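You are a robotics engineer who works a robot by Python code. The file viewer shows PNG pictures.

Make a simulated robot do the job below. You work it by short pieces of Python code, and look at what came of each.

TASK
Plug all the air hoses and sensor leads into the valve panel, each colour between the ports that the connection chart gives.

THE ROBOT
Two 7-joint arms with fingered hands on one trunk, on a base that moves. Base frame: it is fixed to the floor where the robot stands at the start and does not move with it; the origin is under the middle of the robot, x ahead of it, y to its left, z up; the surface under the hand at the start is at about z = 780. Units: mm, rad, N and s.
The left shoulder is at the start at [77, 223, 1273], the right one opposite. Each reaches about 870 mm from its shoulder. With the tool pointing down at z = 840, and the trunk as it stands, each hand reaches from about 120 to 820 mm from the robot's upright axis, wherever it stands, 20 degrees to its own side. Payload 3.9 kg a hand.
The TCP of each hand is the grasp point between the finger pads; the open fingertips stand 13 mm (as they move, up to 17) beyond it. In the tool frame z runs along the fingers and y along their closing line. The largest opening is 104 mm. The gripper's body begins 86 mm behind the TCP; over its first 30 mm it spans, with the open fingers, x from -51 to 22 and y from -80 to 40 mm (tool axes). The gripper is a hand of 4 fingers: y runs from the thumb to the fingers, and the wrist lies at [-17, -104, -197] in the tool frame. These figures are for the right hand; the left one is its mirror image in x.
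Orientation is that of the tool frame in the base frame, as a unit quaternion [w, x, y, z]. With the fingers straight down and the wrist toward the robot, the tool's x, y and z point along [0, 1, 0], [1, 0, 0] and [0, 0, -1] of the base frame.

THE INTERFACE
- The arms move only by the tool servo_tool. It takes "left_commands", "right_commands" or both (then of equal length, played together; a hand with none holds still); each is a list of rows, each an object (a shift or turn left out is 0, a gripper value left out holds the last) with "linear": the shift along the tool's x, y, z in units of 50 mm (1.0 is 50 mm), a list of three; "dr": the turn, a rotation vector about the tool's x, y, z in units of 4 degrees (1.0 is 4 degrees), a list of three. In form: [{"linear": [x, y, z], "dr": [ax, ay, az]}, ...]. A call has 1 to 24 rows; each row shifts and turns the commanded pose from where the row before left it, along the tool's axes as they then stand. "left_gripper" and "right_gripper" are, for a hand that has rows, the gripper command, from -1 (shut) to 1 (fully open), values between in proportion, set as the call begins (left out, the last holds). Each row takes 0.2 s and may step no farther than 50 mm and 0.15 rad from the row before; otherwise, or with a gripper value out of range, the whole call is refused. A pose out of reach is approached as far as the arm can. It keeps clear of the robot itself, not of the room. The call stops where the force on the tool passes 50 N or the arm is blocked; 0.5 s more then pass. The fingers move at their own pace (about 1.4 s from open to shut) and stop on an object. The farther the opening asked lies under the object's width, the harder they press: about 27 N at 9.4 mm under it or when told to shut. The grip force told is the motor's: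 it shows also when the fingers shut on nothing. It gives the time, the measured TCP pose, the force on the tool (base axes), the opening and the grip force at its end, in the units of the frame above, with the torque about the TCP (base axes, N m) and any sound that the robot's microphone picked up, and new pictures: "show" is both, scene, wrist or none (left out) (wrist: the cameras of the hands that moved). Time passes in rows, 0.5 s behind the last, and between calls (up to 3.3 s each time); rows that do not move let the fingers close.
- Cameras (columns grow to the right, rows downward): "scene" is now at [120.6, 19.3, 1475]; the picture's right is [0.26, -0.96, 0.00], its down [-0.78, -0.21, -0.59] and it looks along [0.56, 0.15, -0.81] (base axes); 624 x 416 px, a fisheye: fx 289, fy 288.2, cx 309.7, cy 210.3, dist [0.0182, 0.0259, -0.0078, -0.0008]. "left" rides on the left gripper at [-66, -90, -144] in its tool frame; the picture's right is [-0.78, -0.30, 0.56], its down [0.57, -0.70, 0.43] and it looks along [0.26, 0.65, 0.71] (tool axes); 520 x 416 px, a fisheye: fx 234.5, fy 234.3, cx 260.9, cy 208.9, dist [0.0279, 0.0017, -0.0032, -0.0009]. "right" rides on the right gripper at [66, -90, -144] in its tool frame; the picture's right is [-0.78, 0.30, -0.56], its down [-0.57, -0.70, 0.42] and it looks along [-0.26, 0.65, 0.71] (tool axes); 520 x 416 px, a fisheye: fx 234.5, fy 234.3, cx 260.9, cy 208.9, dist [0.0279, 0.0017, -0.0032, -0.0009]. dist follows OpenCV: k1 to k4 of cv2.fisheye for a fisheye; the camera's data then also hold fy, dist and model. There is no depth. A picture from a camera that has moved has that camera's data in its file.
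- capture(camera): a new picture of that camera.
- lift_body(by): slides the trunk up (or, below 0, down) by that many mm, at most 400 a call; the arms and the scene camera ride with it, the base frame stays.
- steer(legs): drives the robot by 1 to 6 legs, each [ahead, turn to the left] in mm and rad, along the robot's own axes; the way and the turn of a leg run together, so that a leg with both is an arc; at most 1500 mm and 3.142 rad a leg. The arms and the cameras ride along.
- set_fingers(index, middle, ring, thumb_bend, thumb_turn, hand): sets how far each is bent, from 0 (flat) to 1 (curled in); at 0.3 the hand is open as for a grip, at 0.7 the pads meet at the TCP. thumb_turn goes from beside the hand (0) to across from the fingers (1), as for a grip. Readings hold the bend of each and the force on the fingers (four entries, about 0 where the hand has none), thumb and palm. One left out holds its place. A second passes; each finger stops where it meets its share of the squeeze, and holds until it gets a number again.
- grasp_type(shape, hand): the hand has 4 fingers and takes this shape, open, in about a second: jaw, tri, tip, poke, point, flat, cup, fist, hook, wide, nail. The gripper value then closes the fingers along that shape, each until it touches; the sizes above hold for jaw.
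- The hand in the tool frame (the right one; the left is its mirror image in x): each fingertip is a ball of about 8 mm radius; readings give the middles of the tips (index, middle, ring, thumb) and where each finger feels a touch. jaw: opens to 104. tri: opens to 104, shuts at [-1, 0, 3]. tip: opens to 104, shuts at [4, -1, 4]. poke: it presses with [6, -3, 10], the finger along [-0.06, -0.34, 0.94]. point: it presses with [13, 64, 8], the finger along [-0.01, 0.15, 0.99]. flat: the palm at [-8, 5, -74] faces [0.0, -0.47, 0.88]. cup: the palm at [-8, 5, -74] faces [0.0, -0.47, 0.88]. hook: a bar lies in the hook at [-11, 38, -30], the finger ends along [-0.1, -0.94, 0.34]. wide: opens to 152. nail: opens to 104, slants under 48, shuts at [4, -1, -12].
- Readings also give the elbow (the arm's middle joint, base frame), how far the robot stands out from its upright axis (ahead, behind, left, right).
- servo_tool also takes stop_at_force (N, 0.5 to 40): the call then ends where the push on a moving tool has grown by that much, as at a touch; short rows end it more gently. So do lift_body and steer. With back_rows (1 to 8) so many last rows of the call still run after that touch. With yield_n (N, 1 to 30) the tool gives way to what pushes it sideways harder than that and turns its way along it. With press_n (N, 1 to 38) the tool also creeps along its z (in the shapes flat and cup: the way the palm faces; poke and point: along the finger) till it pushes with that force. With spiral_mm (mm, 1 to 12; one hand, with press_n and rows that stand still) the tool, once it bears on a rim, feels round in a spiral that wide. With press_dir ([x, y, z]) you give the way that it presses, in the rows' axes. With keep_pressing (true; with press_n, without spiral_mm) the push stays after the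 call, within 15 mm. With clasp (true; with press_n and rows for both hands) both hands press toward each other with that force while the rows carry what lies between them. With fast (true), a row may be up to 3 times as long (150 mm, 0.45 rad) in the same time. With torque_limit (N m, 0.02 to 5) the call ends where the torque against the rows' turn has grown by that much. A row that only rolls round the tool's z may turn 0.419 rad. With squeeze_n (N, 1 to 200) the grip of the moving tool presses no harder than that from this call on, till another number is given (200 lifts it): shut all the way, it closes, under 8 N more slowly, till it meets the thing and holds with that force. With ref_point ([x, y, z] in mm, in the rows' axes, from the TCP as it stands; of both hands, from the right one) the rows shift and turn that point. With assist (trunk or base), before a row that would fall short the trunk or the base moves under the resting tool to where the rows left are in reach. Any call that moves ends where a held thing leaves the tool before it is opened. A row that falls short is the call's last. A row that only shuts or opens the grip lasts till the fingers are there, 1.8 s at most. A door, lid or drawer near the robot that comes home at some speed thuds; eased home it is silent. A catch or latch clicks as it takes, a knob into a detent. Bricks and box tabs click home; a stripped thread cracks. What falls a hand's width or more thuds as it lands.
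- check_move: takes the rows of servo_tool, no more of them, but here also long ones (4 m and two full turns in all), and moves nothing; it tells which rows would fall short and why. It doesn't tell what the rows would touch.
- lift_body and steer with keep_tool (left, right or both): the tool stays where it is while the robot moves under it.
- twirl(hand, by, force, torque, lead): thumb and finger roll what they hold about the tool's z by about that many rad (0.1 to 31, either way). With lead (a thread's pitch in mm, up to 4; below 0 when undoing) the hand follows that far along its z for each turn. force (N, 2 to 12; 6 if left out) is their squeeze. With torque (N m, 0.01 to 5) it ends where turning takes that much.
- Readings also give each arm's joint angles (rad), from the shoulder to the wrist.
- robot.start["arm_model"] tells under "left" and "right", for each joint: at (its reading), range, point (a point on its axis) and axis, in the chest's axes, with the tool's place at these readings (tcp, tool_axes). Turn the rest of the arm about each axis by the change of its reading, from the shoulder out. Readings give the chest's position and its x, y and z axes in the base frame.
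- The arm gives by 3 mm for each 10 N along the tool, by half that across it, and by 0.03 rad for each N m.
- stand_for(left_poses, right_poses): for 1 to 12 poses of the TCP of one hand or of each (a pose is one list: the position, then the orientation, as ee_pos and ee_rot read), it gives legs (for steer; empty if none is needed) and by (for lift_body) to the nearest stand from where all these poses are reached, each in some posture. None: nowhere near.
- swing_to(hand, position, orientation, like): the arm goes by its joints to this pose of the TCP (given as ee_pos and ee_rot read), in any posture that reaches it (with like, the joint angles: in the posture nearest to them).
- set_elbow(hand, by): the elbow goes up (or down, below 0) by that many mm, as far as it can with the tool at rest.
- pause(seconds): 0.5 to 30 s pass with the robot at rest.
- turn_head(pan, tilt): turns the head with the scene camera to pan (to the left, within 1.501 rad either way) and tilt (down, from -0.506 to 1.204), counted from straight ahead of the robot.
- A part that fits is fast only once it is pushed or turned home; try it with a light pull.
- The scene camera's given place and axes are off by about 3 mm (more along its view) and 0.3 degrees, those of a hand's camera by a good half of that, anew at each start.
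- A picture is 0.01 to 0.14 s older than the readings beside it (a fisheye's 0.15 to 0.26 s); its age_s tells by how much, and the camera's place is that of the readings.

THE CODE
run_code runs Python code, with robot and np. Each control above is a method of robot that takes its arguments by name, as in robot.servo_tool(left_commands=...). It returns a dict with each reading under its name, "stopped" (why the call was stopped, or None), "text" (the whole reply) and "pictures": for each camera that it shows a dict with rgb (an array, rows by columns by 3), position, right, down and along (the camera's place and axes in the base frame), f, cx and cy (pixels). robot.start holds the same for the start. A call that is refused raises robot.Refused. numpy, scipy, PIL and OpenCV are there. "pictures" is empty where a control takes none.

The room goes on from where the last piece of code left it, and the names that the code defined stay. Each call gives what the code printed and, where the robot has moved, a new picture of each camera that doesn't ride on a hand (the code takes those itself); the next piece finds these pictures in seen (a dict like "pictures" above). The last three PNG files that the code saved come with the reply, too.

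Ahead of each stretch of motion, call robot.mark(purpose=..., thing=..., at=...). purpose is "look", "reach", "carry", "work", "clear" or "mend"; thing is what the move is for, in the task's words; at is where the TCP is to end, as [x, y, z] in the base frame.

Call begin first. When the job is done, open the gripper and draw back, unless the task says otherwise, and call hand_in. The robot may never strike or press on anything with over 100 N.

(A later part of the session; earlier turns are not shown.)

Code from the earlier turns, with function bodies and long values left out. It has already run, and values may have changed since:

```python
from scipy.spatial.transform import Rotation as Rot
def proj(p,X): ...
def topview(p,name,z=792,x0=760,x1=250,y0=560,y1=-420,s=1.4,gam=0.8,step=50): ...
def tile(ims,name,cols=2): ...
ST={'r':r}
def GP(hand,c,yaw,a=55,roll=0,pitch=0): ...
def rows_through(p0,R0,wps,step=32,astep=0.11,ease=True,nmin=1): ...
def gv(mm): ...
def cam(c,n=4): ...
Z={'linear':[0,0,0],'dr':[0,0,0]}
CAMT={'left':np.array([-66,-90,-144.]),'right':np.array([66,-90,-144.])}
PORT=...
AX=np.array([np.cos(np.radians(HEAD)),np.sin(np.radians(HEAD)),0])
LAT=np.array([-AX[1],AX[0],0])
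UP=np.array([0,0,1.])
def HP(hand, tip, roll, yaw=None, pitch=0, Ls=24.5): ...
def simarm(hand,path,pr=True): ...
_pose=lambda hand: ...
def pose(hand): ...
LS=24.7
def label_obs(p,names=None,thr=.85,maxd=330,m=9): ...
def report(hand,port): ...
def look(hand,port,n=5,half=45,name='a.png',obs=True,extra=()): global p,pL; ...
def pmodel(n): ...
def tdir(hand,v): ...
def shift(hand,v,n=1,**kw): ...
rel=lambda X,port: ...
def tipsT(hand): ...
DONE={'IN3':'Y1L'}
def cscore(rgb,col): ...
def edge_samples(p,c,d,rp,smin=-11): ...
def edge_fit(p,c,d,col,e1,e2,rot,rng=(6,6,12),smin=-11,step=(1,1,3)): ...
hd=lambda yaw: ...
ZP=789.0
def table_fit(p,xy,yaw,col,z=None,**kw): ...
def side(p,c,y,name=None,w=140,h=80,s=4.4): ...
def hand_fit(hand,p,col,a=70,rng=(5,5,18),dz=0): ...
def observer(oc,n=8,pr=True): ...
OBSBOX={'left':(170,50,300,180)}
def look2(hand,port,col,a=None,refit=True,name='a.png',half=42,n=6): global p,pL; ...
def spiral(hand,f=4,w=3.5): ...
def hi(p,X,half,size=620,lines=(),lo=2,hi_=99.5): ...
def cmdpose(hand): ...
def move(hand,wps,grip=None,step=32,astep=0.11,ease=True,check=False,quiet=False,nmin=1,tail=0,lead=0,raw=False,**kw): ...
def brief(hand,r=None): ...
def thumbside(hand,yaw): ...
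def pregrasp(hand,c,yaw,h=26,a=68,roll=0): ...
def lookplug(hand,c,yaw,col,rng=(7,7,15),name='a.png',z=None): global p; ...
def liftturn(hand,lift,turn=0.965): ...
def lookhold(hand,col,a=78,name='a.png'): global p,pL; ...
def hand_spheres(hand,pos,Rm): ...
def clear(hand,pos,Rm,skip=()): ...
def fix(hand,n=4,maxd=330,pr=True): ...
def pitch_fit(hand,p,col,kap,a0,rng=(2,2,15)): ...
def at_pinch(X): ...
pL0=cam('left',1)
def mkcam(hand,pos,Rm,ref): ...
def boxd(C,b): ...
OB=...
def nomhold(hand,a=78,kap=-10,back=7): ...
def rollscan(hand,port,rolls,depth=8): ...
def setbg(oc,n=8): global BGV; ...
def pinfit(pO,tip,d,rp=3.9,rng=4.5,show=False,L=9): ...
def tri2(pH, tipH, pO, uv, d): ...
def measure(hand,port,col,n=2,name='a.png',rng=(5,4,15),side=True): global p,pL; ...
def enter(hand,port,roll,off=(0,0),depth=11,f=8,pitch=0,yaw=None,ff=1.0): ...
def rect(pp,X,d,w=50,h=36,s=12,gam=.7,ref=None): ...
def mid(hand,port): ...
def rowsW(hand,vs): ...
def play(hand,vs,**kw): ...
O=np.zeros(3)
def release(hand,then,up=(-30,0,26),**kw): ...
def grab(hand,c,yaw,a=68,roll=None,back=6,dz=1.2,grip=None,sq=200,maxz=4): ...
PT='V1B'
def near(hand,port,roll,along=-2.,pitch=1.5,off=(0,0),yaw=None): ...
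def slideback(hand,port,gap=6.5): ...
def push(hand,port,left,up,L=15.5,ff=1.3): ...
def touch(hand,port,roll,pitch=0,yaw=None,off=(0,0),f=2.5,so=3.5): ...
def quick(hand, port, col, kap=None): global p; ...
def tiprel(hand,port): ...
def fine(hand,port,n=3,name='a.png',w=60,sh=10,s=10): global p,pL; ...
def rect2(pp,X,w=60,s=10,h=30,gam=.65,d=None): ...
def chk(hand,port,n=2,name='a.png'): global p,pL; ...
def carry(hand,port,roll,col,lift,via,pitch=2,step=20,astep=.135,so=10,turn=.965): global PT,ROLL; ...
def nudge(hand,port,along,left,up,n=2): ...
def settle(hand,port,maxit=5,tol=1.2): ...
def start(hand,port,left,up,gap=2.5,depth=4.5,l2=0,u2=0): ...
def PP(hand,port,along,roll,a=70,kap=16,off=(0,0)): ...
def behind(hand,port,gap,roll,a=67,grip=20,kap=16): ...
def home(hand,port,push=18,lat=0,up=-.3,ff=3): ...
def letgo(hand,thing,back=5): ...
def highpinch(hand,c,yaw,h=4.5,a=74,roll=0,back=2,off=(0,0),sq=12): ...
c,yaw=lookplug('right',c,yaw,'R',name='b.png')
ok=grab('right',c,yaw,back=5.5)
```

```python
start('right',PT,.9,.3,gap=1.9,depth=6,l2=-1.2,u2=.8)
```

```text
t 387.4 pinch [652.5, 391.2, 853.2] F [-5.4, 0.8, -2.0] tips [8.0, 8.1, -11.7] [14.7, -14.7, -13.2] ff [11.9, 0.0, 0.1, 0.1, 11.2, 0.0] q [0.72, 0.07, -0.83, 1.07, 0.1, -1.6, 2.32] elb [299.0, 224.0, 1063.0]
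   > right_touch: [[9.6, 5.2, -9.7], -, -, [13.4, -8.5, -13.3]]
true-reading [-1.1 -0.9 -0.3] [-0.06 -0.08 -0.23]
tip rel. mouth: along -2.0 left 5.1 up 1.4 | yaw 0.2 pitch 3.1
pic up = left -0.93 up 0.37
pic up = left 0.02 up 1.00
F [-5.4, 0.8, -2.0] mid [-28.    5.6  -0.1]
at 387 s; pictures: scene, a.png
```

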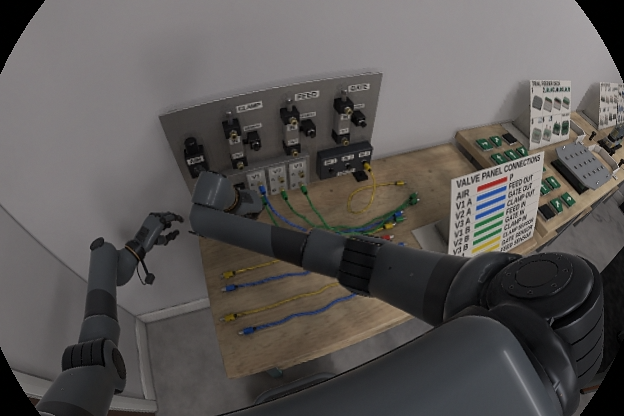

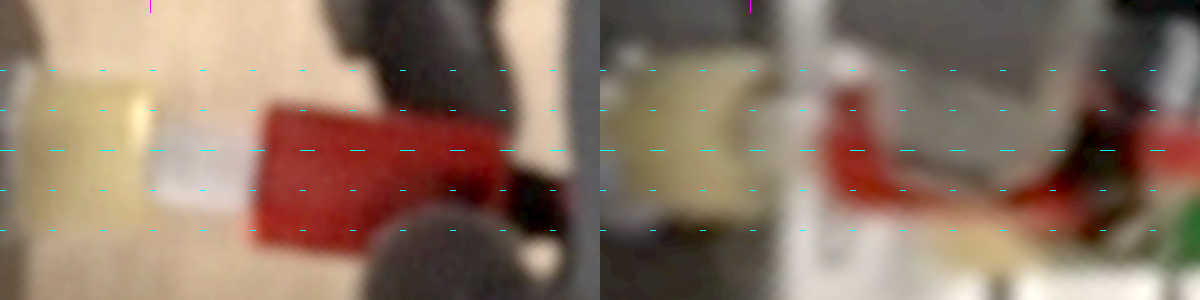

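```python
def deeper(hand,port,left,up,L=8.5):
    v=left*LAT+up*UP
    r=play(hand,[.17*L*AX+.45*v,.23*L*AX+.4*v,.3*L*AX+.15*v,.3*L*AX,O]); chk(hand,port)
deeper('right',PT,-4.8,1)
```

```text
t 388.6 pinch [658.6, 385.1, 854.3] F [-12.0, 1.8, -0.8] tips [8.0, 8.1, -11.7] [13.6, -14.8, -12.0] ff [12.0, 0.1, 0.1, 0.0, 12.2, 0.0] q [0.73, 0.07, -0.82, 1.05, 0.11, -1.58, 2.31] elb [302.0, 225.0, 1067.0]
   > right_touch: [[9.1, 3.2, -10.6], -, -, [12.7, -8.6, -12.6]]
true-reading [-0.2 -0.8 -0.1] [-0.13 -0.05 -0.12]
mid [-22.2  -0.2   0.3]
at 389 s; pictures: scene, a.png
```

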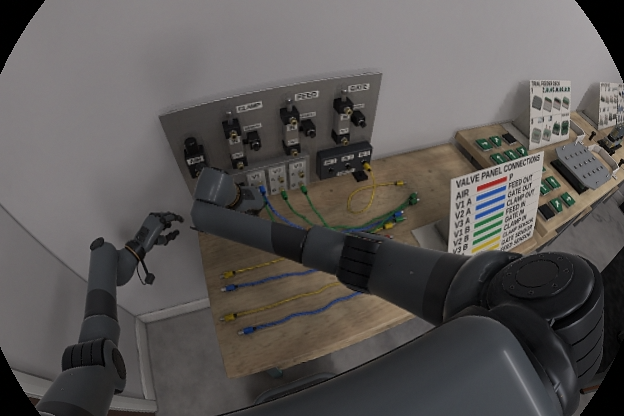

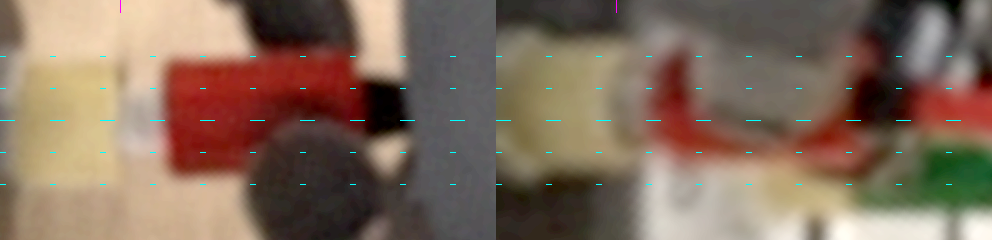

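```python
behind('right',PT,5.3,18,a=63)
```

```text
t 390.6 pinch [648.2, 388.3, 855.7] F [-0.2, 0.3, -0.2] tips [9.3, 17.1, -11.8] [0.6, -18.9, -13.0] ff [0.0, 0.0, 0.1, 0.0, 0.0, 0.0] q [0.74, -0.02, -0.8, 0.97, 0.08, -1.68, 2.9] elb [298.0, 249.0, 1067.0]
true-reading [-0.3 -1.8 -1.3] [ 0.14 -0.1  -0.23]
mid [-38.2  -0.8   0.1]
at 391 s; pictures: scene, a.png
```

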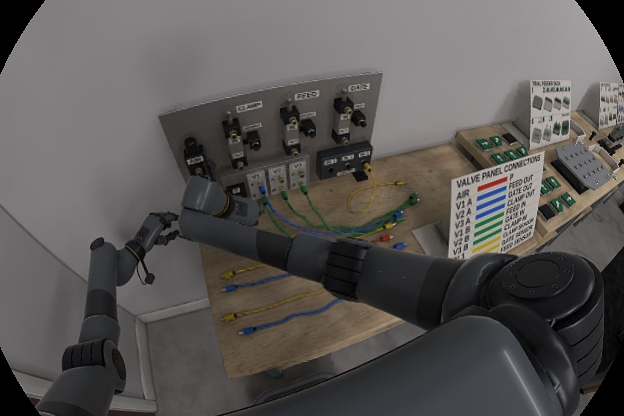

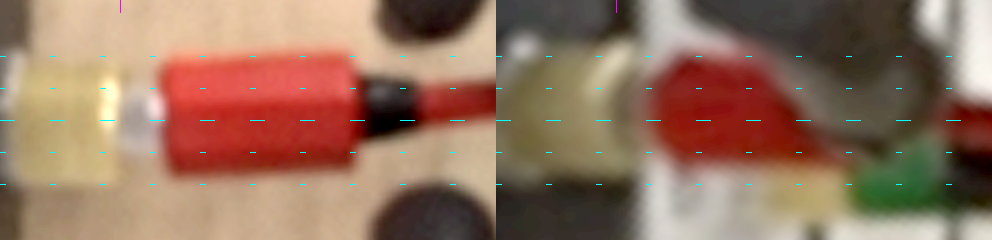

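```python
r=home('right',PT,push=18,lat=0,up=.6)
```

```text
t 393.0 pinch [661.4, 387.3, 855.4] F [-18.8, -4.9, -0.2] tips [7.5, 7.9, -12.2] [-0.9, -8.6, -15.2] ff [34.7, 0.0, 0.1, 0.0, 18.3, 0.0] q [0.82, -0.02, -0.85, 0.87, 0.18, -1.63, 2.93] elb [312.0, 259.0, 1088.0]
   > right_touch: [[10.1, 4.6, -10.6], -, -, [1.7, -4.6, -13.8]]
   > heard: snap
true-reading [-1.1 -1.2 -2.1] [-0.01  0.02  0.06]
mid [-27.2  -1.6   0.1]
at 393 s; pictures: scene, a.png
```

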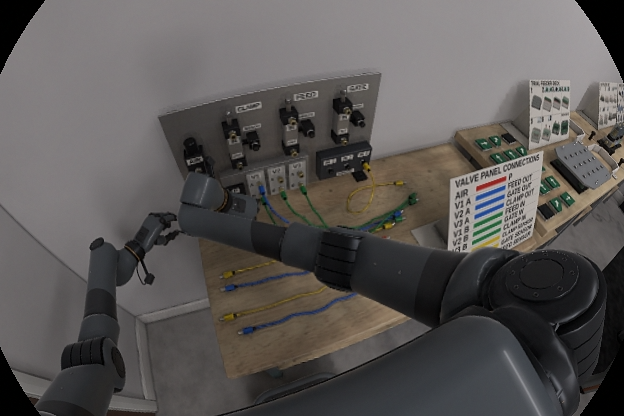

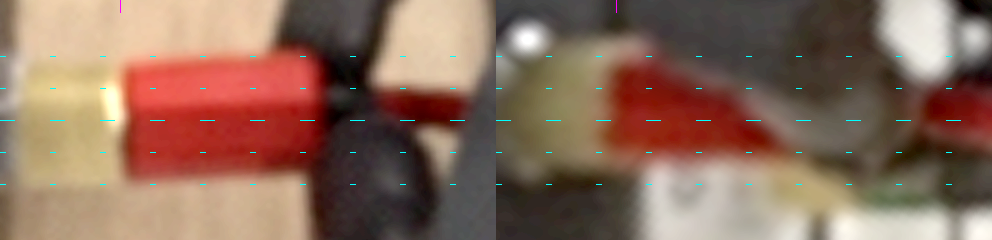

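```python
DONE['P']='R1L'
p0,R0=letgo('right','red hose plug in P')
T=GP('right',[469,474,ZP+30],90,68,-1)
robot.mark(purpose='reach',thing='second blue hose plug',at=T[0].round().tolist())
path=[(p0-24*AX-24*R0[:,2],R0),GP('right',[545,430,872],40,66,6),GP('right',[478,470,838],82,68,0),T]
r=move('right',path,step=28,astep=.135)
c,yaw=lookplug('right',np.array([471,478,ZP]),92,'B')
pS=cam('scene',8); topview(pS,'b.png',z=786,x0=700,x1=300,y0=440,y1=-220,s=1.9,step=20)
```

```text
t 393.9 pinch [663.3, 390.9, 856.2] F [0.8, 0.0, 0.6] tips [8.8, 22.4, -11.9] [1.5, -24.5, -13.3] ff [0.0, 0.0, 0.0, 0.0, 0.0, 0.0] q [0.82, -0.02, -0.85, 0.89, 0.17, -1.64, 2.92] elb [312.0, 258.0, 1086.0]
t 397.8 pinch [469.3, 473.3, 820.6] F [0.4, -0.3, 0.2] tips [8.8, 20.0, -11.7] [0.4, -21.6, -12.5] ff [0.1, 0.0, 0.0, 0.1, 0.0, 0.0] q [0.56, 0.57, -1.44, 1.81, -0.06, -1.11, 2.02] elb [255.0, 82.0, 1064.0]
   err [ 0.2 -0.7  1.6] [0.  0.1 0. ]
true-reading [-0.7 -0.3  0.7] [-0.05  0.06  0.02]
plug [471.  477.4 789. ] yaw 83.2 score 34.3 [-0.6  0.  -8.8]
at 398 s; pictures: scene, a.png, b.png
```

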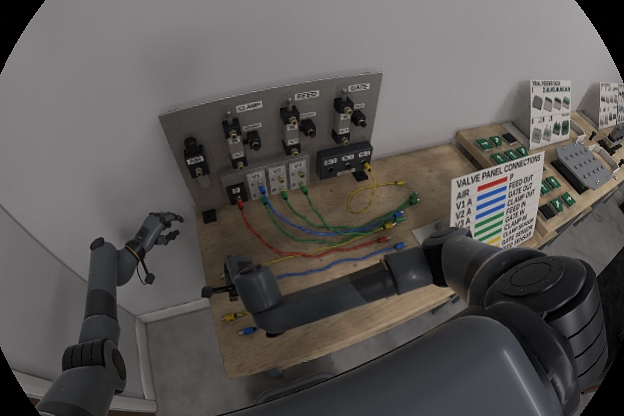

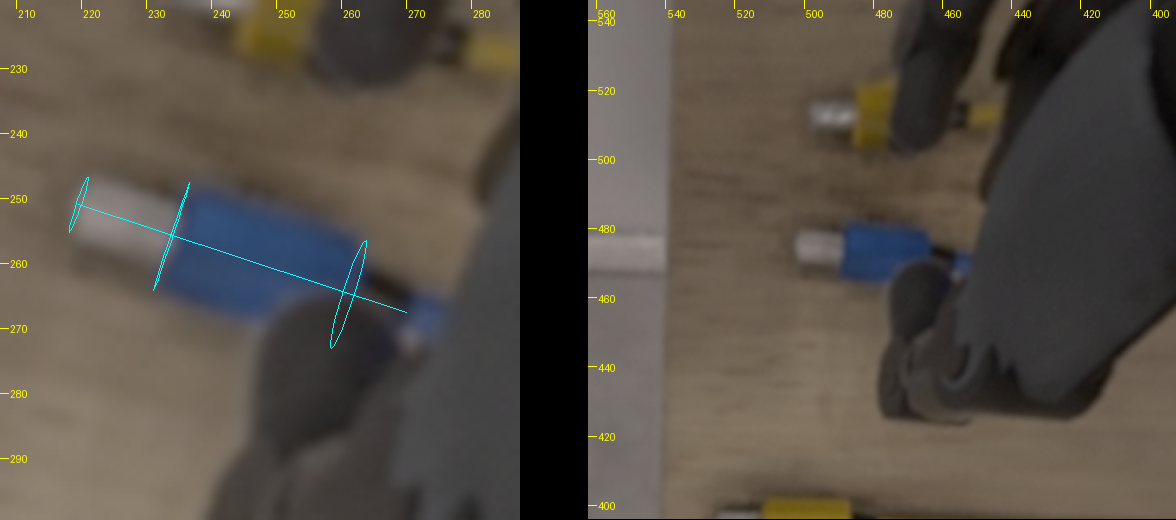

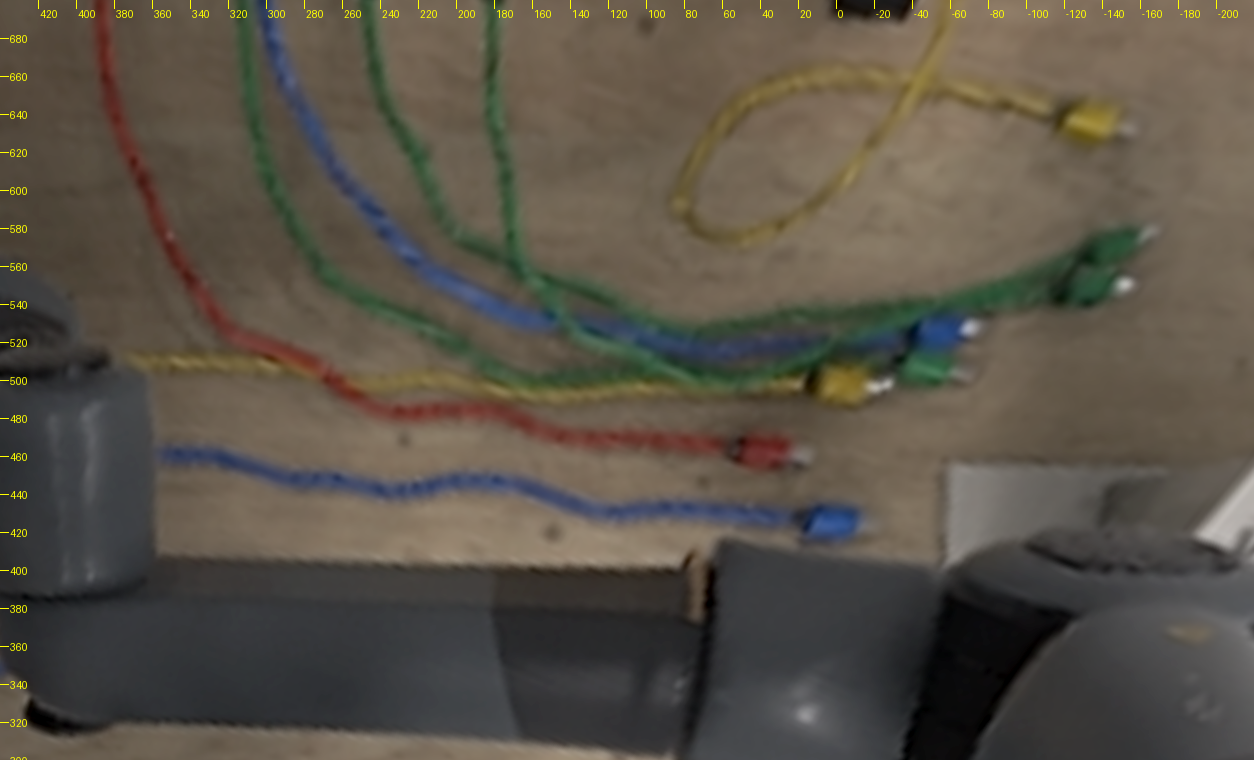

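```python
yw=82
r=move('right',[GP('right',[466,472,ZP+13],yw,68,-3),GP('right',[456,473,ZP+6],yw,68,-2),GP('right',[447,473,ZP+1.5],yw,68,-1)],step=8,quiet=True); brief('right')
c,yaw=lookplug('right',np.array([454,477,ZP]),88,'B',rng=(6,8,18))
```

```text
t 399.8 pinch [448.4, 473.6, 789.5] F [0.5, 0.2, 0.7] tips [8.8, 20.0, -11.7] [0.4, -21.6, -12.5] ff [0.0, 0.0, 0.0, 0.0, 0.1, 0.0] q [0.48, 0.49, -1.47, 1.73, -0.2, -1.19, 2.18] elb [232.0, 98.0, 1039.0]
true-reading [ 0.2 -0.2 -0.7] [-0.05 -0.03 -0.07]
plug [452.5 478.1 789. ] yaw 86.9 score 38.4 [ 1.   1.5 -1.1]
at 400 s; pictures: scene, a.png
```

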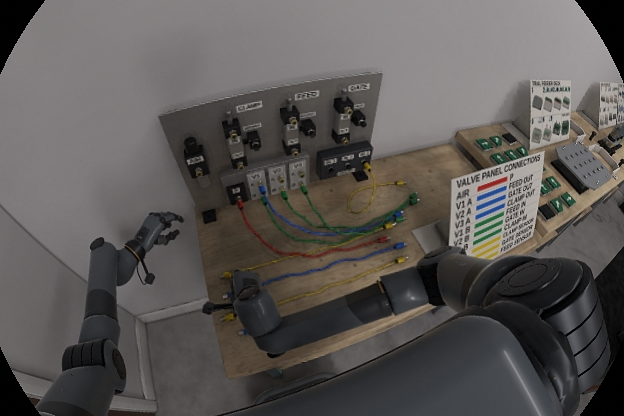

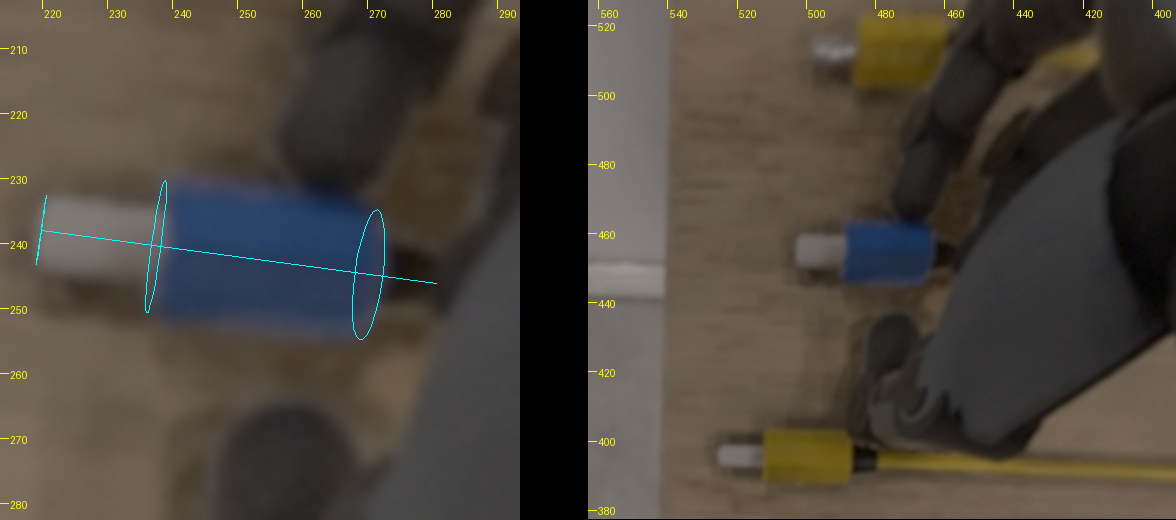

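```python
nomhold('right',82,-11,5); rollscan('right','V2A',[22,26,30,34,38,42])
for roll in (25,30,35): print(roll,clear('right',*PP('right','V2A',-26,roll,a=65),skip=['V2A']))
via=[(-150,120,10,62,8),(-62,16,14,20,24)]
path=[HP('right',PORT['V2A']+np.array(v[:3],float),v[4],yaw=v[3],Ls=LS) for v in via]+[HP('right',PORT['V2A']-9*AX,30,Ls=LS)]
_,pp=rows_through(*pose('right'),path); print([clear('right',*t,skip=['V2A'])[0] for t in pp[-8:]]); simarm('right',pp);
```

```text
V2A 22 [(6.3, 'cam', 'csens'), (7.0, 'iPIP', 'V3A'), (12.4, 'cam', 'cS')] err 0.000 chart 137 margin 0.42
V2A 26 [(6.8, 'iPIP', 'V3A'), (12.0, 'cam', 'csens'), (18.0, 'tIP', 'V1Aplug')] err 0.000 chart 134 margin 0.46
V2A 30 [(6.8, 'iPIP', 'V3A'), (19.0, 'cam', 'fcyl'), (20.1, 'tIP', 'V1Aplug')] err 0.000 chart 131 margin 0.51
V2A 34 [(6.9, 'iPIP', 'V3A'), (8.5, 'cam', 'fcyl'), (15.0, 'cam', 'fIN')] err 0.000 chart 127 margin 0.56
V2A 38 [(-0.1, 'cam', 'fcyl'), (3.7, 'cam', 'fIN'), (7.3, 'iPIP', 'V3A')] err 0.000 chart 121 margin 0.62
V2A 42 [(-6.4, 'cam', 'fIN'), (-3.9, 'cam', 'fcyl'), (8.2, 'iPIP', 'V3A')] err 0.000 chart 116 margin 0.67
25 [(20.6, 'cam', 'csens'), (21.3, 'tIP', 'V1Aplug'), (21.4, 'tIP', 'manifold')]
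30 [(14.4, 'cam', 'fcyl'), (17.8, 'cam', 'fIN'), (21.5, 'tIP', 'manifold')]
35 [(3.4, 'cam', 'fIN'), (4.7, 'cam', 'fcyl'), (21.5, 'tIP', 'manifold')]
[(53.5, 'iDIP', 'V2Bhose'), (51.6, 'iDIP', 'V2Bhose'), (50.3, 'ttip', 'V1Ahose'), (42.3, 'tIP', 'V1Ahose'), (34.9, 'tIP', 'V1Ahose'), (29.7, 'tIP', 'V1Ahose'), (24.6, 'tIP', 'V1Aplug'), (22.0, 'tIP', 'V1Aplug')]
  sim: maxerr 0.000 minchart 119 endchart 122 margin 0.43 q [ 0.67  0.71 -0.89  1.62  0.72 -1.46  2.39] elb [ 285.   49. 1109.] wrist [ 573.  249. 1092.]
at 400 s; pictures: none, as the robot has not moved
```

```python
ok=grab('right',c,85,back=5.5)
if ok: carry('right','V2A',30,'B',(0,-4,24),via,pitch=0,so=9,turn=.96,step=28)
```

```text
down: tips z [np.float64(787.8), np.float64(788.3)] F [0.0, -0.2, 1.3]
closed: w 7.2 [11.7, 0.0, 0.0, 0.1, 13.2, 0.0] [[5.8, 5.4, -11.9], None, None, [0.9, -9.1, -12.3]]
t 405.6 pinch [451.2, 469.9, 812.8] F [-0.11, -0.23, -0.2] tips [7.4, 8.4, -10.4] [15.1, -16.4, -12.8] ff [9.9, 0.0, 0.1, 0.1, 9.6, 0.0] q [0.5, 0.55, -1.44, 1.83, -0.13, -1.19, 2.09] elb [235.0, 83.0, 1046.0]
   > right_touch: [[9.6, 4.3, -10.9], -, -, [13.2, -11.3, -12.1]]
t 409.4 pinch [641.1, 257.4, 890.2] F [-1.1, 0.6, -0.1] tips [7.4, 8.4, -10.4] [15.1, -16.4, -12.8] ff [9.6, 0.1, 0.0, 0.0, 9.6, 0.0] q [0.67, 0.73, -0.91, 1.63, 0.72, -1.42, 2.38] elb [285.0, 43.0, 1114.0]
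   > right_touch: [[10.1, 3.6, -12.3], -, -, [14.0, -10.8, -13.1]]
   err [ 1.6 -0.3 -0.3] [-0.1 -0.3  0. ]
true-reading [-1.9 -1.  -0.4] [-0.12  0.33  0.55]
tip rel. mouth: along -9.3 left -0.9 up -0.8 | yaw 0.6 pitch -0.1
pic up = left -1.00 up 0.06
pic up = left 0.11 up 0.99
F [-1.1, 0.6, -0.1] mid [-34.8   0.5  -1. ]
at 409 s; pictures: scene, a.png
```

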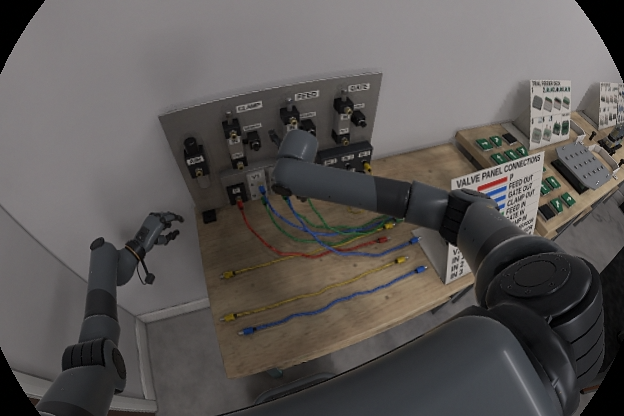

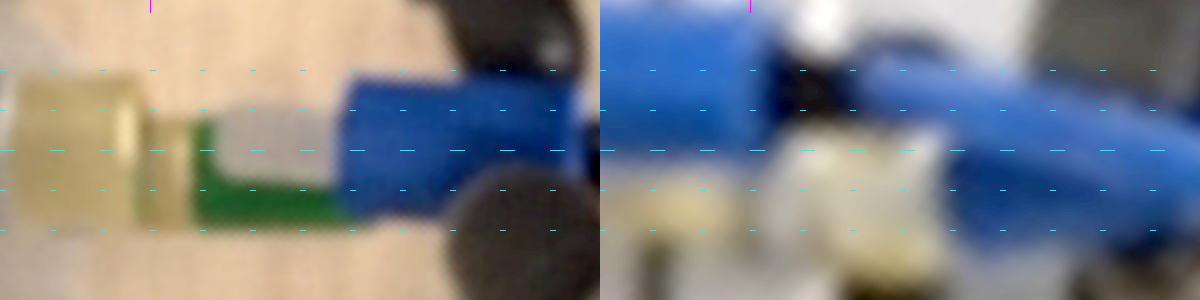

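```python
v=4*AX+.6*LAT+1.4*UP; r=play('right',[v*.6,v*.4,O]); fine('right',PT,n=3)
pL=observer('left',12); tile([rect2(BGV,PORT[PT],60,10,gam=.55),rect2(pL,PORT[PT],60,10,gam=.8)],'b.png')
```

```text
t 410.2 pinch [643.0, 256.5, 893.4] F [-0.3, 0.4, -0.1] tips [7.4, 8.4, -10.4] [15.1, -16.4, -12.8] ff [9.8, 0.0, 0.0, 0.1, 9.5, 0.0] q [0.68, 0.73, -0.91, 1.62, 0.72, -1.42, 2.37] elb [288.0, 44.0, 1116.0]
   > right_touch: [[10.3, 3.4, -12.3], -, -, [13.2, -11.1, -12.8]]
true-reading [-0.1  0.2 -2. ] [-0.05  0.14  0.05]
tip rel. mouth: along -5.6 left -0.9 up 0.9 | yaw 0.1 pitch 0.1
pic up = left -1.00 up 0.06
pic up = left 0.11 up 0.99
F [-0.3, 0.4, -0.1] mid [-32.8  -0.4   2.2]
observer shift [-0.32 -0.71]
at 410 s; pictures: scene, a.png, b.png
```

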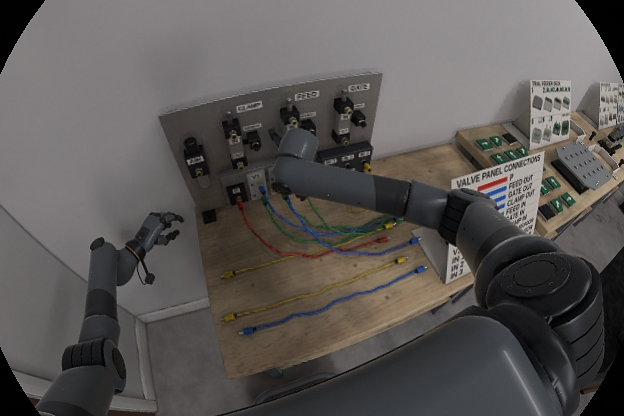

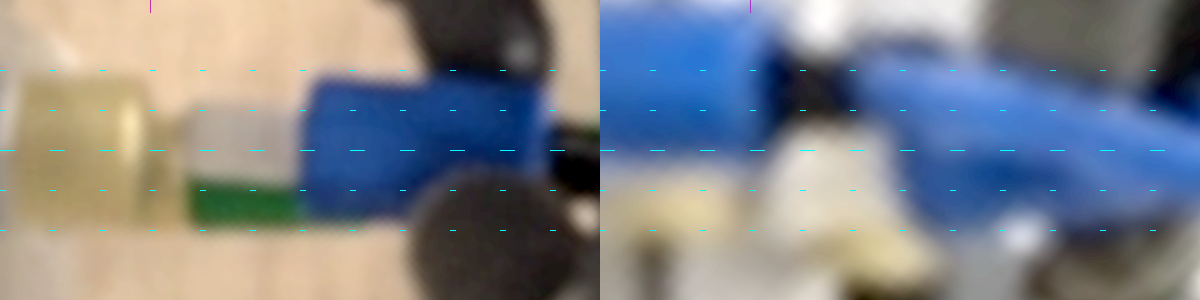

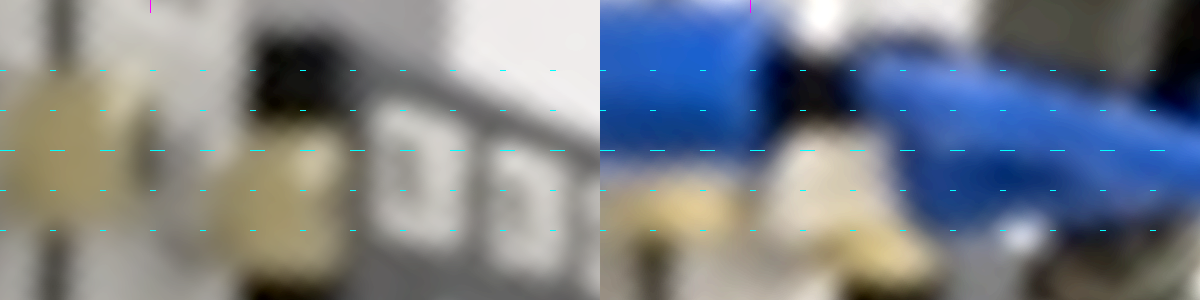

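```python
start('right',PT,.9,.6,gap=3.8,depth=5)
```

```text
t 411.8 pinch [648.4, 258.5, 893.3] F [-10.0, -0.4, 1.0] tips [7.9, 7.9, -11.6] [14.4, -17.3, -13.5] ff [13.7, 0.0, 0.0, 0.0, 11.3, 0.0] q [0.7, 0.72, -0.91, 1.59, 0.73, -1.42, 2.36] elb [288.0, 52.0, 1112.0]
   > right_touch: [[10.0, 4.1, -11.0], -, -, [11.7, -10.7, -13.2]]
true-reading [ 0.  -1.6 -0.5] [-0.02  0.08 -0.02]
tip rel. mouth: along -0.1 left -0.5 up 2.4 | yaw 0.0 pitch 0.2
pic up = left -1.00 up 0.06
pic up = left 0.11 up 0.99
F [-10.0, -0.4, 1.0] mid [-27.8   1.9   3.2]
at 412 s; pictures: scene, a.png
```

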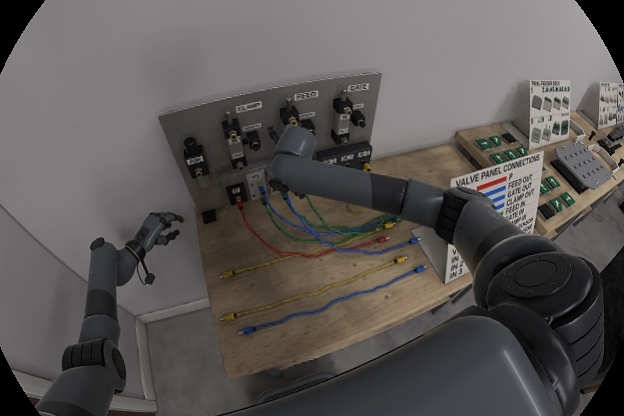

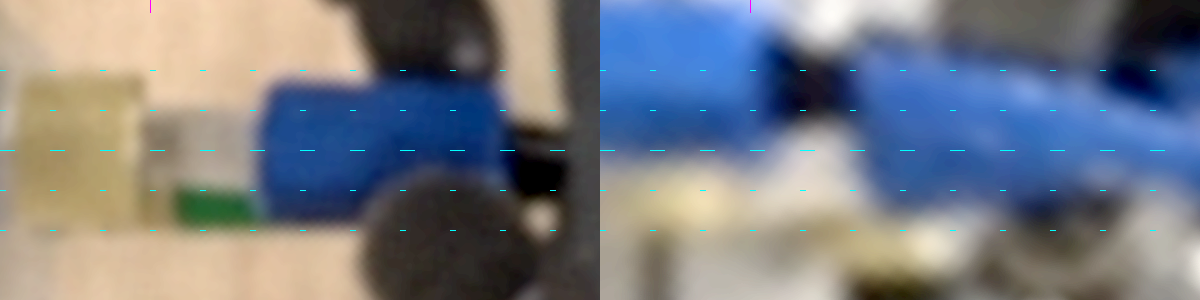

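```python
r=play('right',[-4.5*AX,-1.7*UP,2*AX,2.2*AX,2.2*AX,O]); fine('right',PT,n=2)
```

```text
t 413.1 pinch [648.2, 257.7, 891.0] F [-10.8, -0.8, 1.0] tips [7.9, 7.9, -11.6] [14.4, -17.3, -13.5] ff [13.3, 0.0, 0.1, 0.0, 11.5, 0.0] q [0.7, 0.71, -0.91, 1.58, 0.73, -1.42, 2.35] elb [288.0, 49.0, 1114.0]
   > right_touch: [[10.1, 4.5, -12.8], -, -, [12.5, -11.4, -12.8]]
true-reading [ 0.  -0.6 -0.4] [0.11 0.15 0.09]
tip rel. mouth: along -0.3 left -0.4 up -0.1 | yaw 0.1 pitch -0.2
pic up = left -1.00 up 0.06
pic up = left 0.11 up 0.99
F [-10.8, -0.8, 1.0] mid [-28.1   1.    0.8]
at 413 s; pictures: scene, a.png
```

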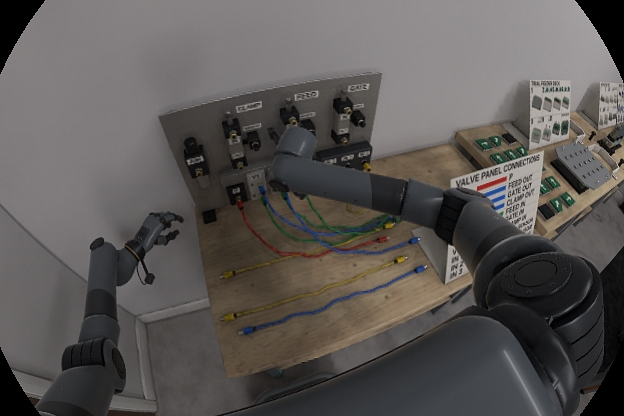

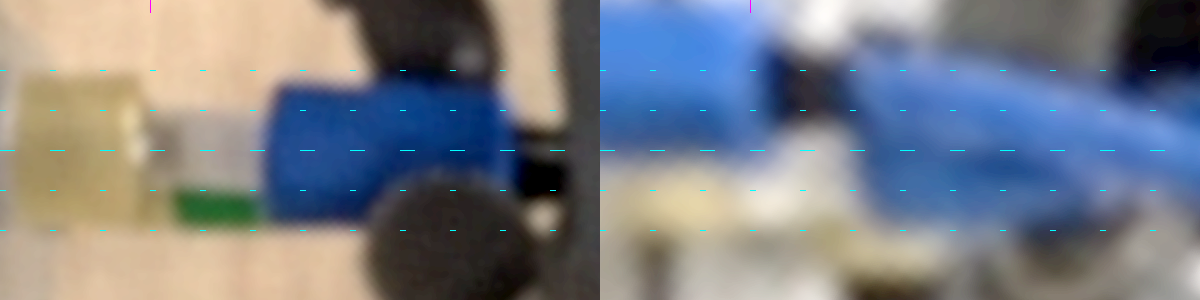

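```python
r=robot.pause(seconds=1.5); ST['r']=r; brief('right')
OBSBOX['left']=(316,76,352,122)
pL=observer('left',20); p=fix('right',8)
def rect3(pp,X,gam=.7,w=44,h=28,s=14): return rect2(pp,X,w,s,h,gam)
tile([rect3(BGV,PORT[PT]),rect3(pL,PORT[PT]),rect3(p,PORT[PT],.5),rect3(p,PORT[PT]-20*AX,.5)],'a.png'); print(rel(p['position'],PT))
```

```text
t 414.6 pinch [648.2, 257.9, 891.0] F [-10.3, -1.27, 1.19] tips [7.9, 7.9, -11.6] [14.4, -17.3, -13.5] ff [13.4, 0.0, 0.0, 0.1, 11.4, 0.0] q [0.69, 0.71, -0.91, 1.58, 0.73, -1.42, 2.35] elb [291.0, 51.0, 1115.0]
   > right_touch: [[10.0, 4.2, -12.2], -, -, [12.0, -10.8, -12.9]]
observer shift [-0.17  1.08]
['fOUTl', 'Pl', 'V2l', 'IN1l', 'IN2l', 'IN3l', 'k1'] pnp n=7 [-0.14  0.08 -0.15] [0.1 0.3 1.2] res [0.  0.  0.1 0.2 0.3 0.2 0.2]
true-reading [ 0.4 -0.7 -0.6] [0.09 0.15 0.03]
[-12.3   9.9 164.5]
at 415 s; pictures: scene, a.png
```

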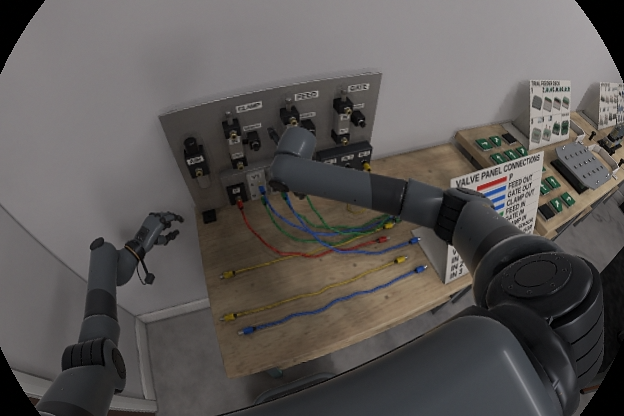

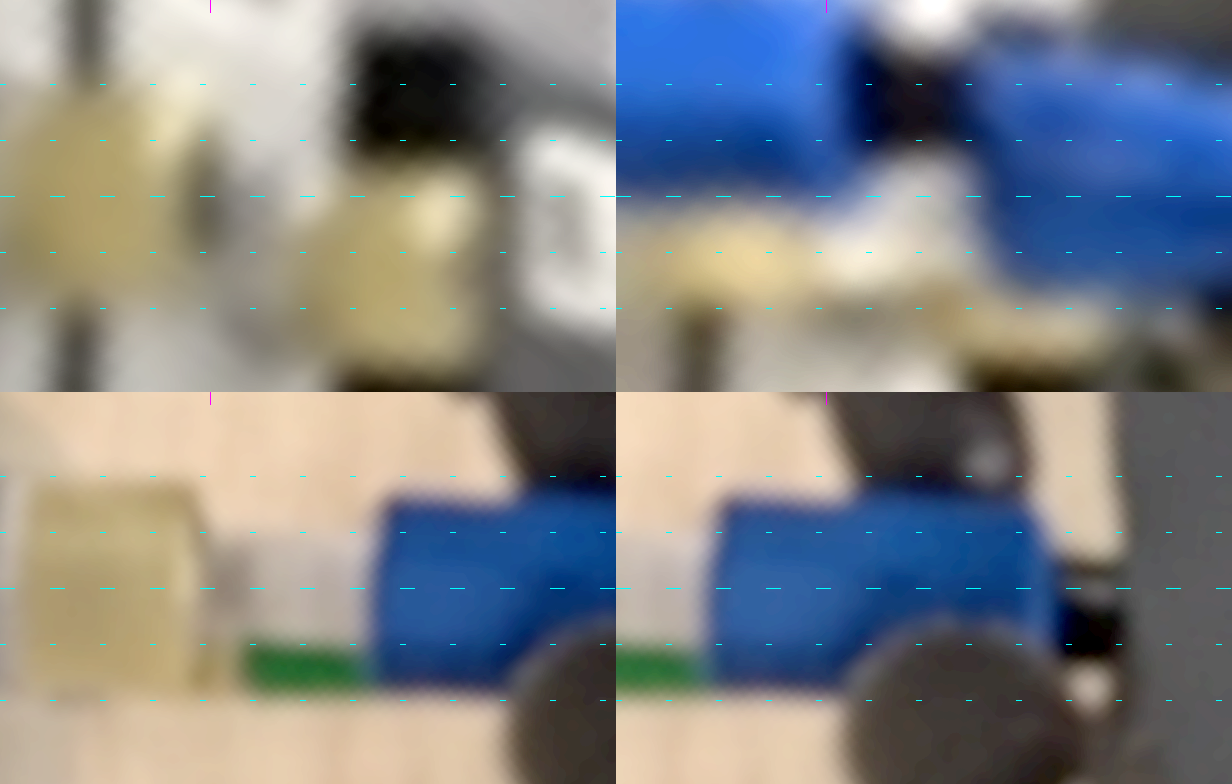

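```python
r=play('right',[-5*AX,3.3*UP,1.5*AX,2.2*AX,2.2*AX-.5*UP,O]); fine('right',PT,n=2)
```

```text
t 416.2 pinch [650.9, 258.4, 892.8] F [-6.1, 0.8, 0.5] tips [7.9, 7.9, -11.6] [14.4, -17.3, -13.5] ff [11.0, 0.1, 0.1, 0.0, 10.9, 0.1] q [0.7, 0.71, -0.9, 1.58, 0.73, -1.42, 2.35] elb [290.0, 50.0, 1115.0]
   > right_touch: [[9.7, 4.4, -11.4], -, -, [12.2, -11.2, -13.0]]
true-reading [ 0.5 -0.2  0.1] [ 0.13  0.12 -0.02]
tip rel. mouth: along 2.8 left 0.7 up 2.4 | yaw 0.1 pitch -0.1
pic up = left -1.00 up 0.06
pic up = left 0.11 up 0.99
F [-6.1, 0.8, 0.5] mid [-25.4   1.8   2.6]
at 416 s; pictures: scene, a.png
```

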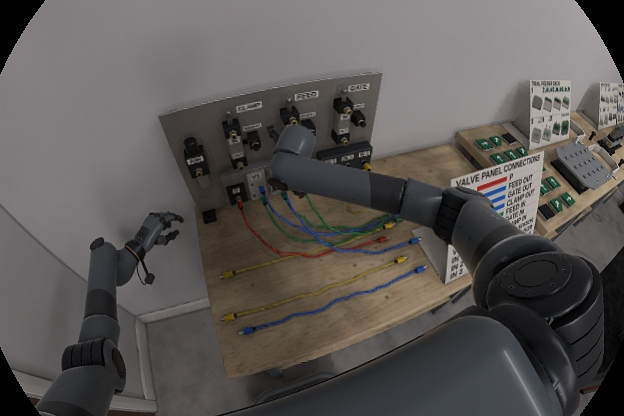

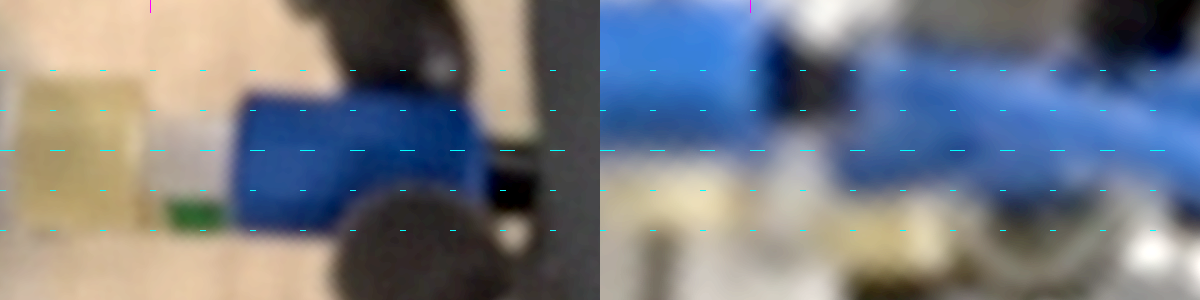

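```python
deeper('right',PT,-1,-4,L=7.5)
```

```text
t 417.2 pinch [656.0, 254.8, 890.5] F [-11.0, 0.3, 1.1] tips [7.9, 7.9, -11.6] [12.9, -16.4, -12.7] ff [11.6, 0.0, 0.1, 0.0, 12.0, 0.0] q [0.71, 0.69, -0.91, 1.53, 0.74, -1.4, 2.33] elb [296.0, 56.0, 1114.0]
   > right_touch: [[9.2, 3.3, -11.0], -, -, [12.0, -11.0, -12.8]]
true-reading [ 0.8  0.6 -0.9] [-0.16 -0.03 -0.03]
mid [-20.8  -1.8  -0.4]
at 417 s; pictures: scene, a.png
```

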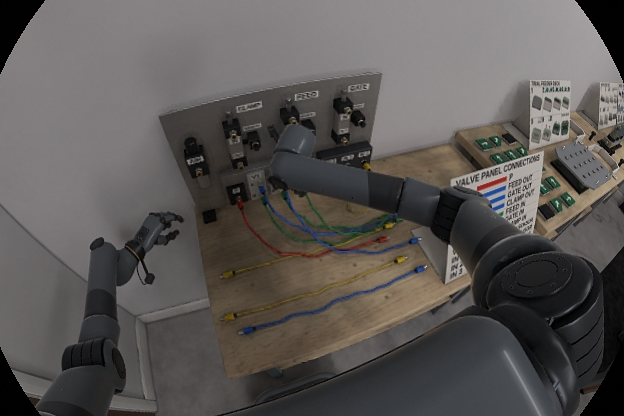

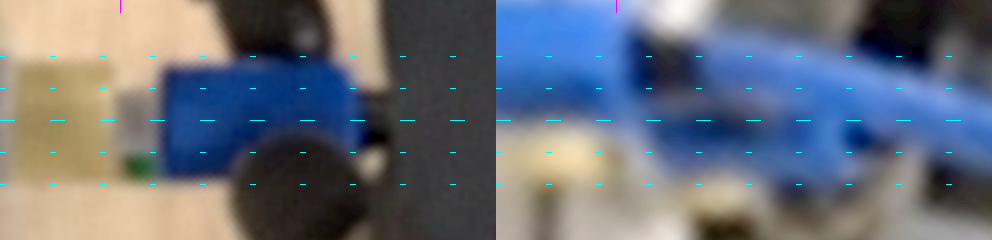

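```python
behind('right',PT,5.6,28,a=65)
```

```text
t 419.3 pinch [646.8, 259.3, 892.8] F [-0.1, -0.4, 0.1] tips [8.9, 16.4, -10.3] [1.0, -19.1, -12.8] ff [0.0, 0.0, 0.0, 0.0, 0.1, 0.0] q [0.68, 0.57, -0.89, 1.55, 0.57, -1.64, 2.92] elb [294.0, 83.0, 1093.0]
true-reading [-3.1 -0.9 -0.1] [0.04 0.26 0.26]
mid [-34.7  -0.7  -1.3]
at 419 s; pictures: scene, a.png
```

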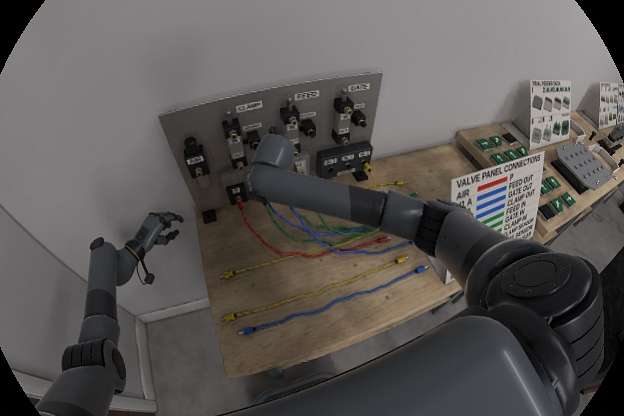

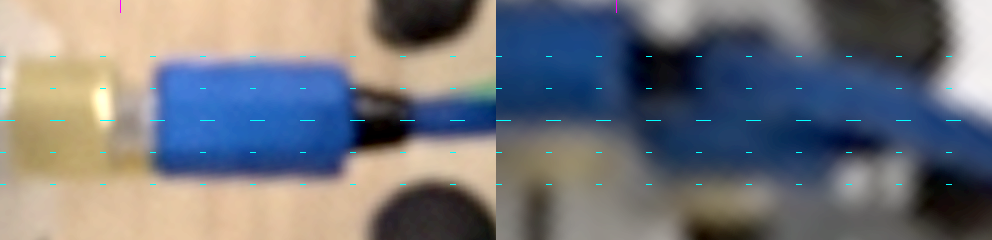

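```python
r=home('right',PT,push=17,lat=0,up=-.3)
```

```text
t 421.4 pinch [651.8, 258.7, 892.5] F [-21.9, -5.1, -1.3] tips [7.8, 7.3, -11.9] [1.0, -10.6, -13.8] ff [30.7, 0.1, 0.1, 0.1, 8.0, 0.0] q [0.72, 0.55, -0.91, 1.49, 0.6, -1.64, 2.92] elb [304.0, 92.0, 1097.0]
   > right_touch: [[10.6, 0.8, -6.0], -, -, [4.5, -4.7, -12.3]]
   > heard: snap
true-reading [-0.8 -0.4 -0.1] [0.23 0.04 0.01]
mid [-30.6  -0.9  -0.5]
at 421 s; pictures: scene, a.png
```

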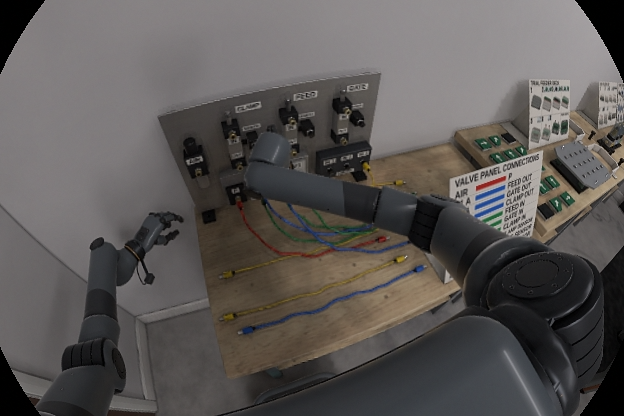

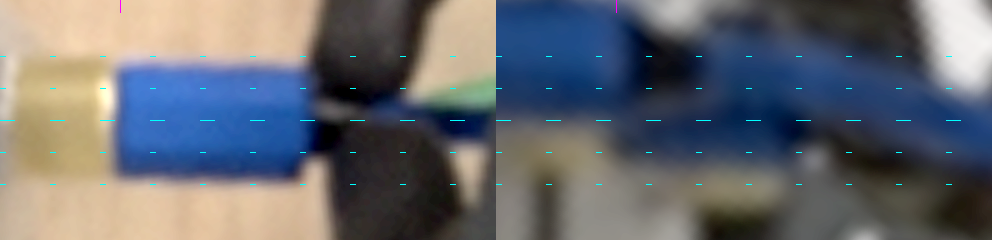

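```python
DONE['V2A']='B2L'
def move2(wl,wr,gl=None,gr=None,step=28,astep=.13,**kw):
    n=max(len(rows_through(*cmdpose(h),w,step,astep)[0]) for h,w in (('left',wl),('right',wr)))
    R_={h:rows_through(*cmdpose(h),w,step,astep,True,n)[0] for h,w in (('left',wl),('right',wr))}
    n=max(len(v) for v in R_.values())
    for h in R_: R_[h]=R_[h]+[Z]*(n-len(R_[h]))
    for k in range(0,n,24):
        a={h+'_commands':R_[h][k:k+24] for h in R_}
        if k==0 and gl is not None: a['left_gripper']=gv(gl)
        if k==0 and gr is not None: a['right_gripper']=gv(gr)
        r=robot.servo_tool(**a,**kw); ST['r']=r
        if r['stopped']: break
    brief('left'); brief('right'); return r
pl,Rl=_pose('left'); cpos=pl+Rl@CAMT['left']; Rn=Rot.from_euler('x',10,degrees=True).as_matrix()@Rl; TL=(cpos+[0,-12,150]-Rn@CAMT['left'],Rn)
C,Rr=hand_spheres('left',*TL); print(TL[0],[(boxd(C,o)-Rr).min().round() for o in OB[:4]],proj(mkcam('left',*TL,pL0),np.array([PORT['V3A'],PORT['IN1'],PORT['IN2']])).round())
p0,R0=pose('right'); T=GP('right',[343,460,ZP+28],88,68,-1)
path=[(p0-24*AX-24*R0[:,2],R0),GP('right',[520,350,915],35,66,15),GP('right',[375,445,850],80,68,0),T]
move('left',[TL],check=True); move('right',path+[GP('right',[340,459,ZP],88,68,-1)],check=True,step=28,astep=.135)
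nomhold('right',82,-11,5); rollscan('right','V3A',[10,14,18,22,26,45,52,58])
for roll in (14,18,22): print(roll,clear('right',*PP('right','V3A',-26,roll,a=65),skip=['V3A']))
```

```text
[704.5        583.96963987 952.63481755] [np.float64(160.0), np.float64(37.0), np.float64(62.0), np.float64(56.0)] [[407. 112.]
 [416. 103.]
 [418.  96.]]
7 every row is in reach
19 every row is in reach
V3A 10 [(11.5, 'tIP', 'V2Aplug'), (15.0, 'cam', 'csens'), (16.7, 'tIP', 'V2Ahose')] err 0.000 chart 122 margin 0.42
V3A 14 [(7.4, 'cam', 'fcyl'), (13.0, 'tIP', 'V2Aplug'), (17.8, 'cam', 'fIN')] err 0.000 chart 120 margin 0.46
V3A 18 [(-0.9, 'cam', 'fcyl'), (6.0, 'cam', 'fIN'), (14.8, 'tIP', 'V2Aplug')] err 0.000 chart 117 margin 0.50
V3A 22 [(-5.4, 'cam', 'fIN'), (-4.6, 'cam', 'fcyl'), (16.7, 'tIP', 'V2Aplug')] err 0.000 chart 113 margin 0.54
V3A 26 [(-14.7, 'cam', 'fIN'), (-4.5, 'cam', 'fcyl'), (18.7, 'tIP', 'V2Aplug')] err 0.000 chart 108 margin 0.58
V3A 45 [(5.8, 'cam', 'fsens'), (6.7, 'cam', 'fS'), (14.3, 'cam', 'fcyl')] err 0.000 chart 85 margin 0.77
V3A 52 [(3.7, 'cam', 'fsens'), (9.2, 'cam', 'fS'), (14.7, 'iDIP', 'V3Bplug')] err 0.000 chart 75 margin 0.82
V3A 58 [(11.2, 'iDIP', 'V3Bplug'), (11.6, 'cam', 'fsens'), (15.7, 'iDIP', 'V3B')] err 0.000 chart 66 margin 0.86
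14 [(5.9, 'cam', 'fcyl'), (8.9, 'cam', 'fIN'), (16.6, 'tIP', 'V2Aplug')]
18 [(-2.6, 'cam', 'fIN'), (1.5, 'cam', 'fcyl'), (18.5, 'tIP', 'V2Aplug')]
22 [(-11.9, 'cam', 'fIN'), (1.2, 'cam', 'fcyl'), (20.5, 'tIP', 'V2Aplug')]
at 421 s; pictures: scene
```

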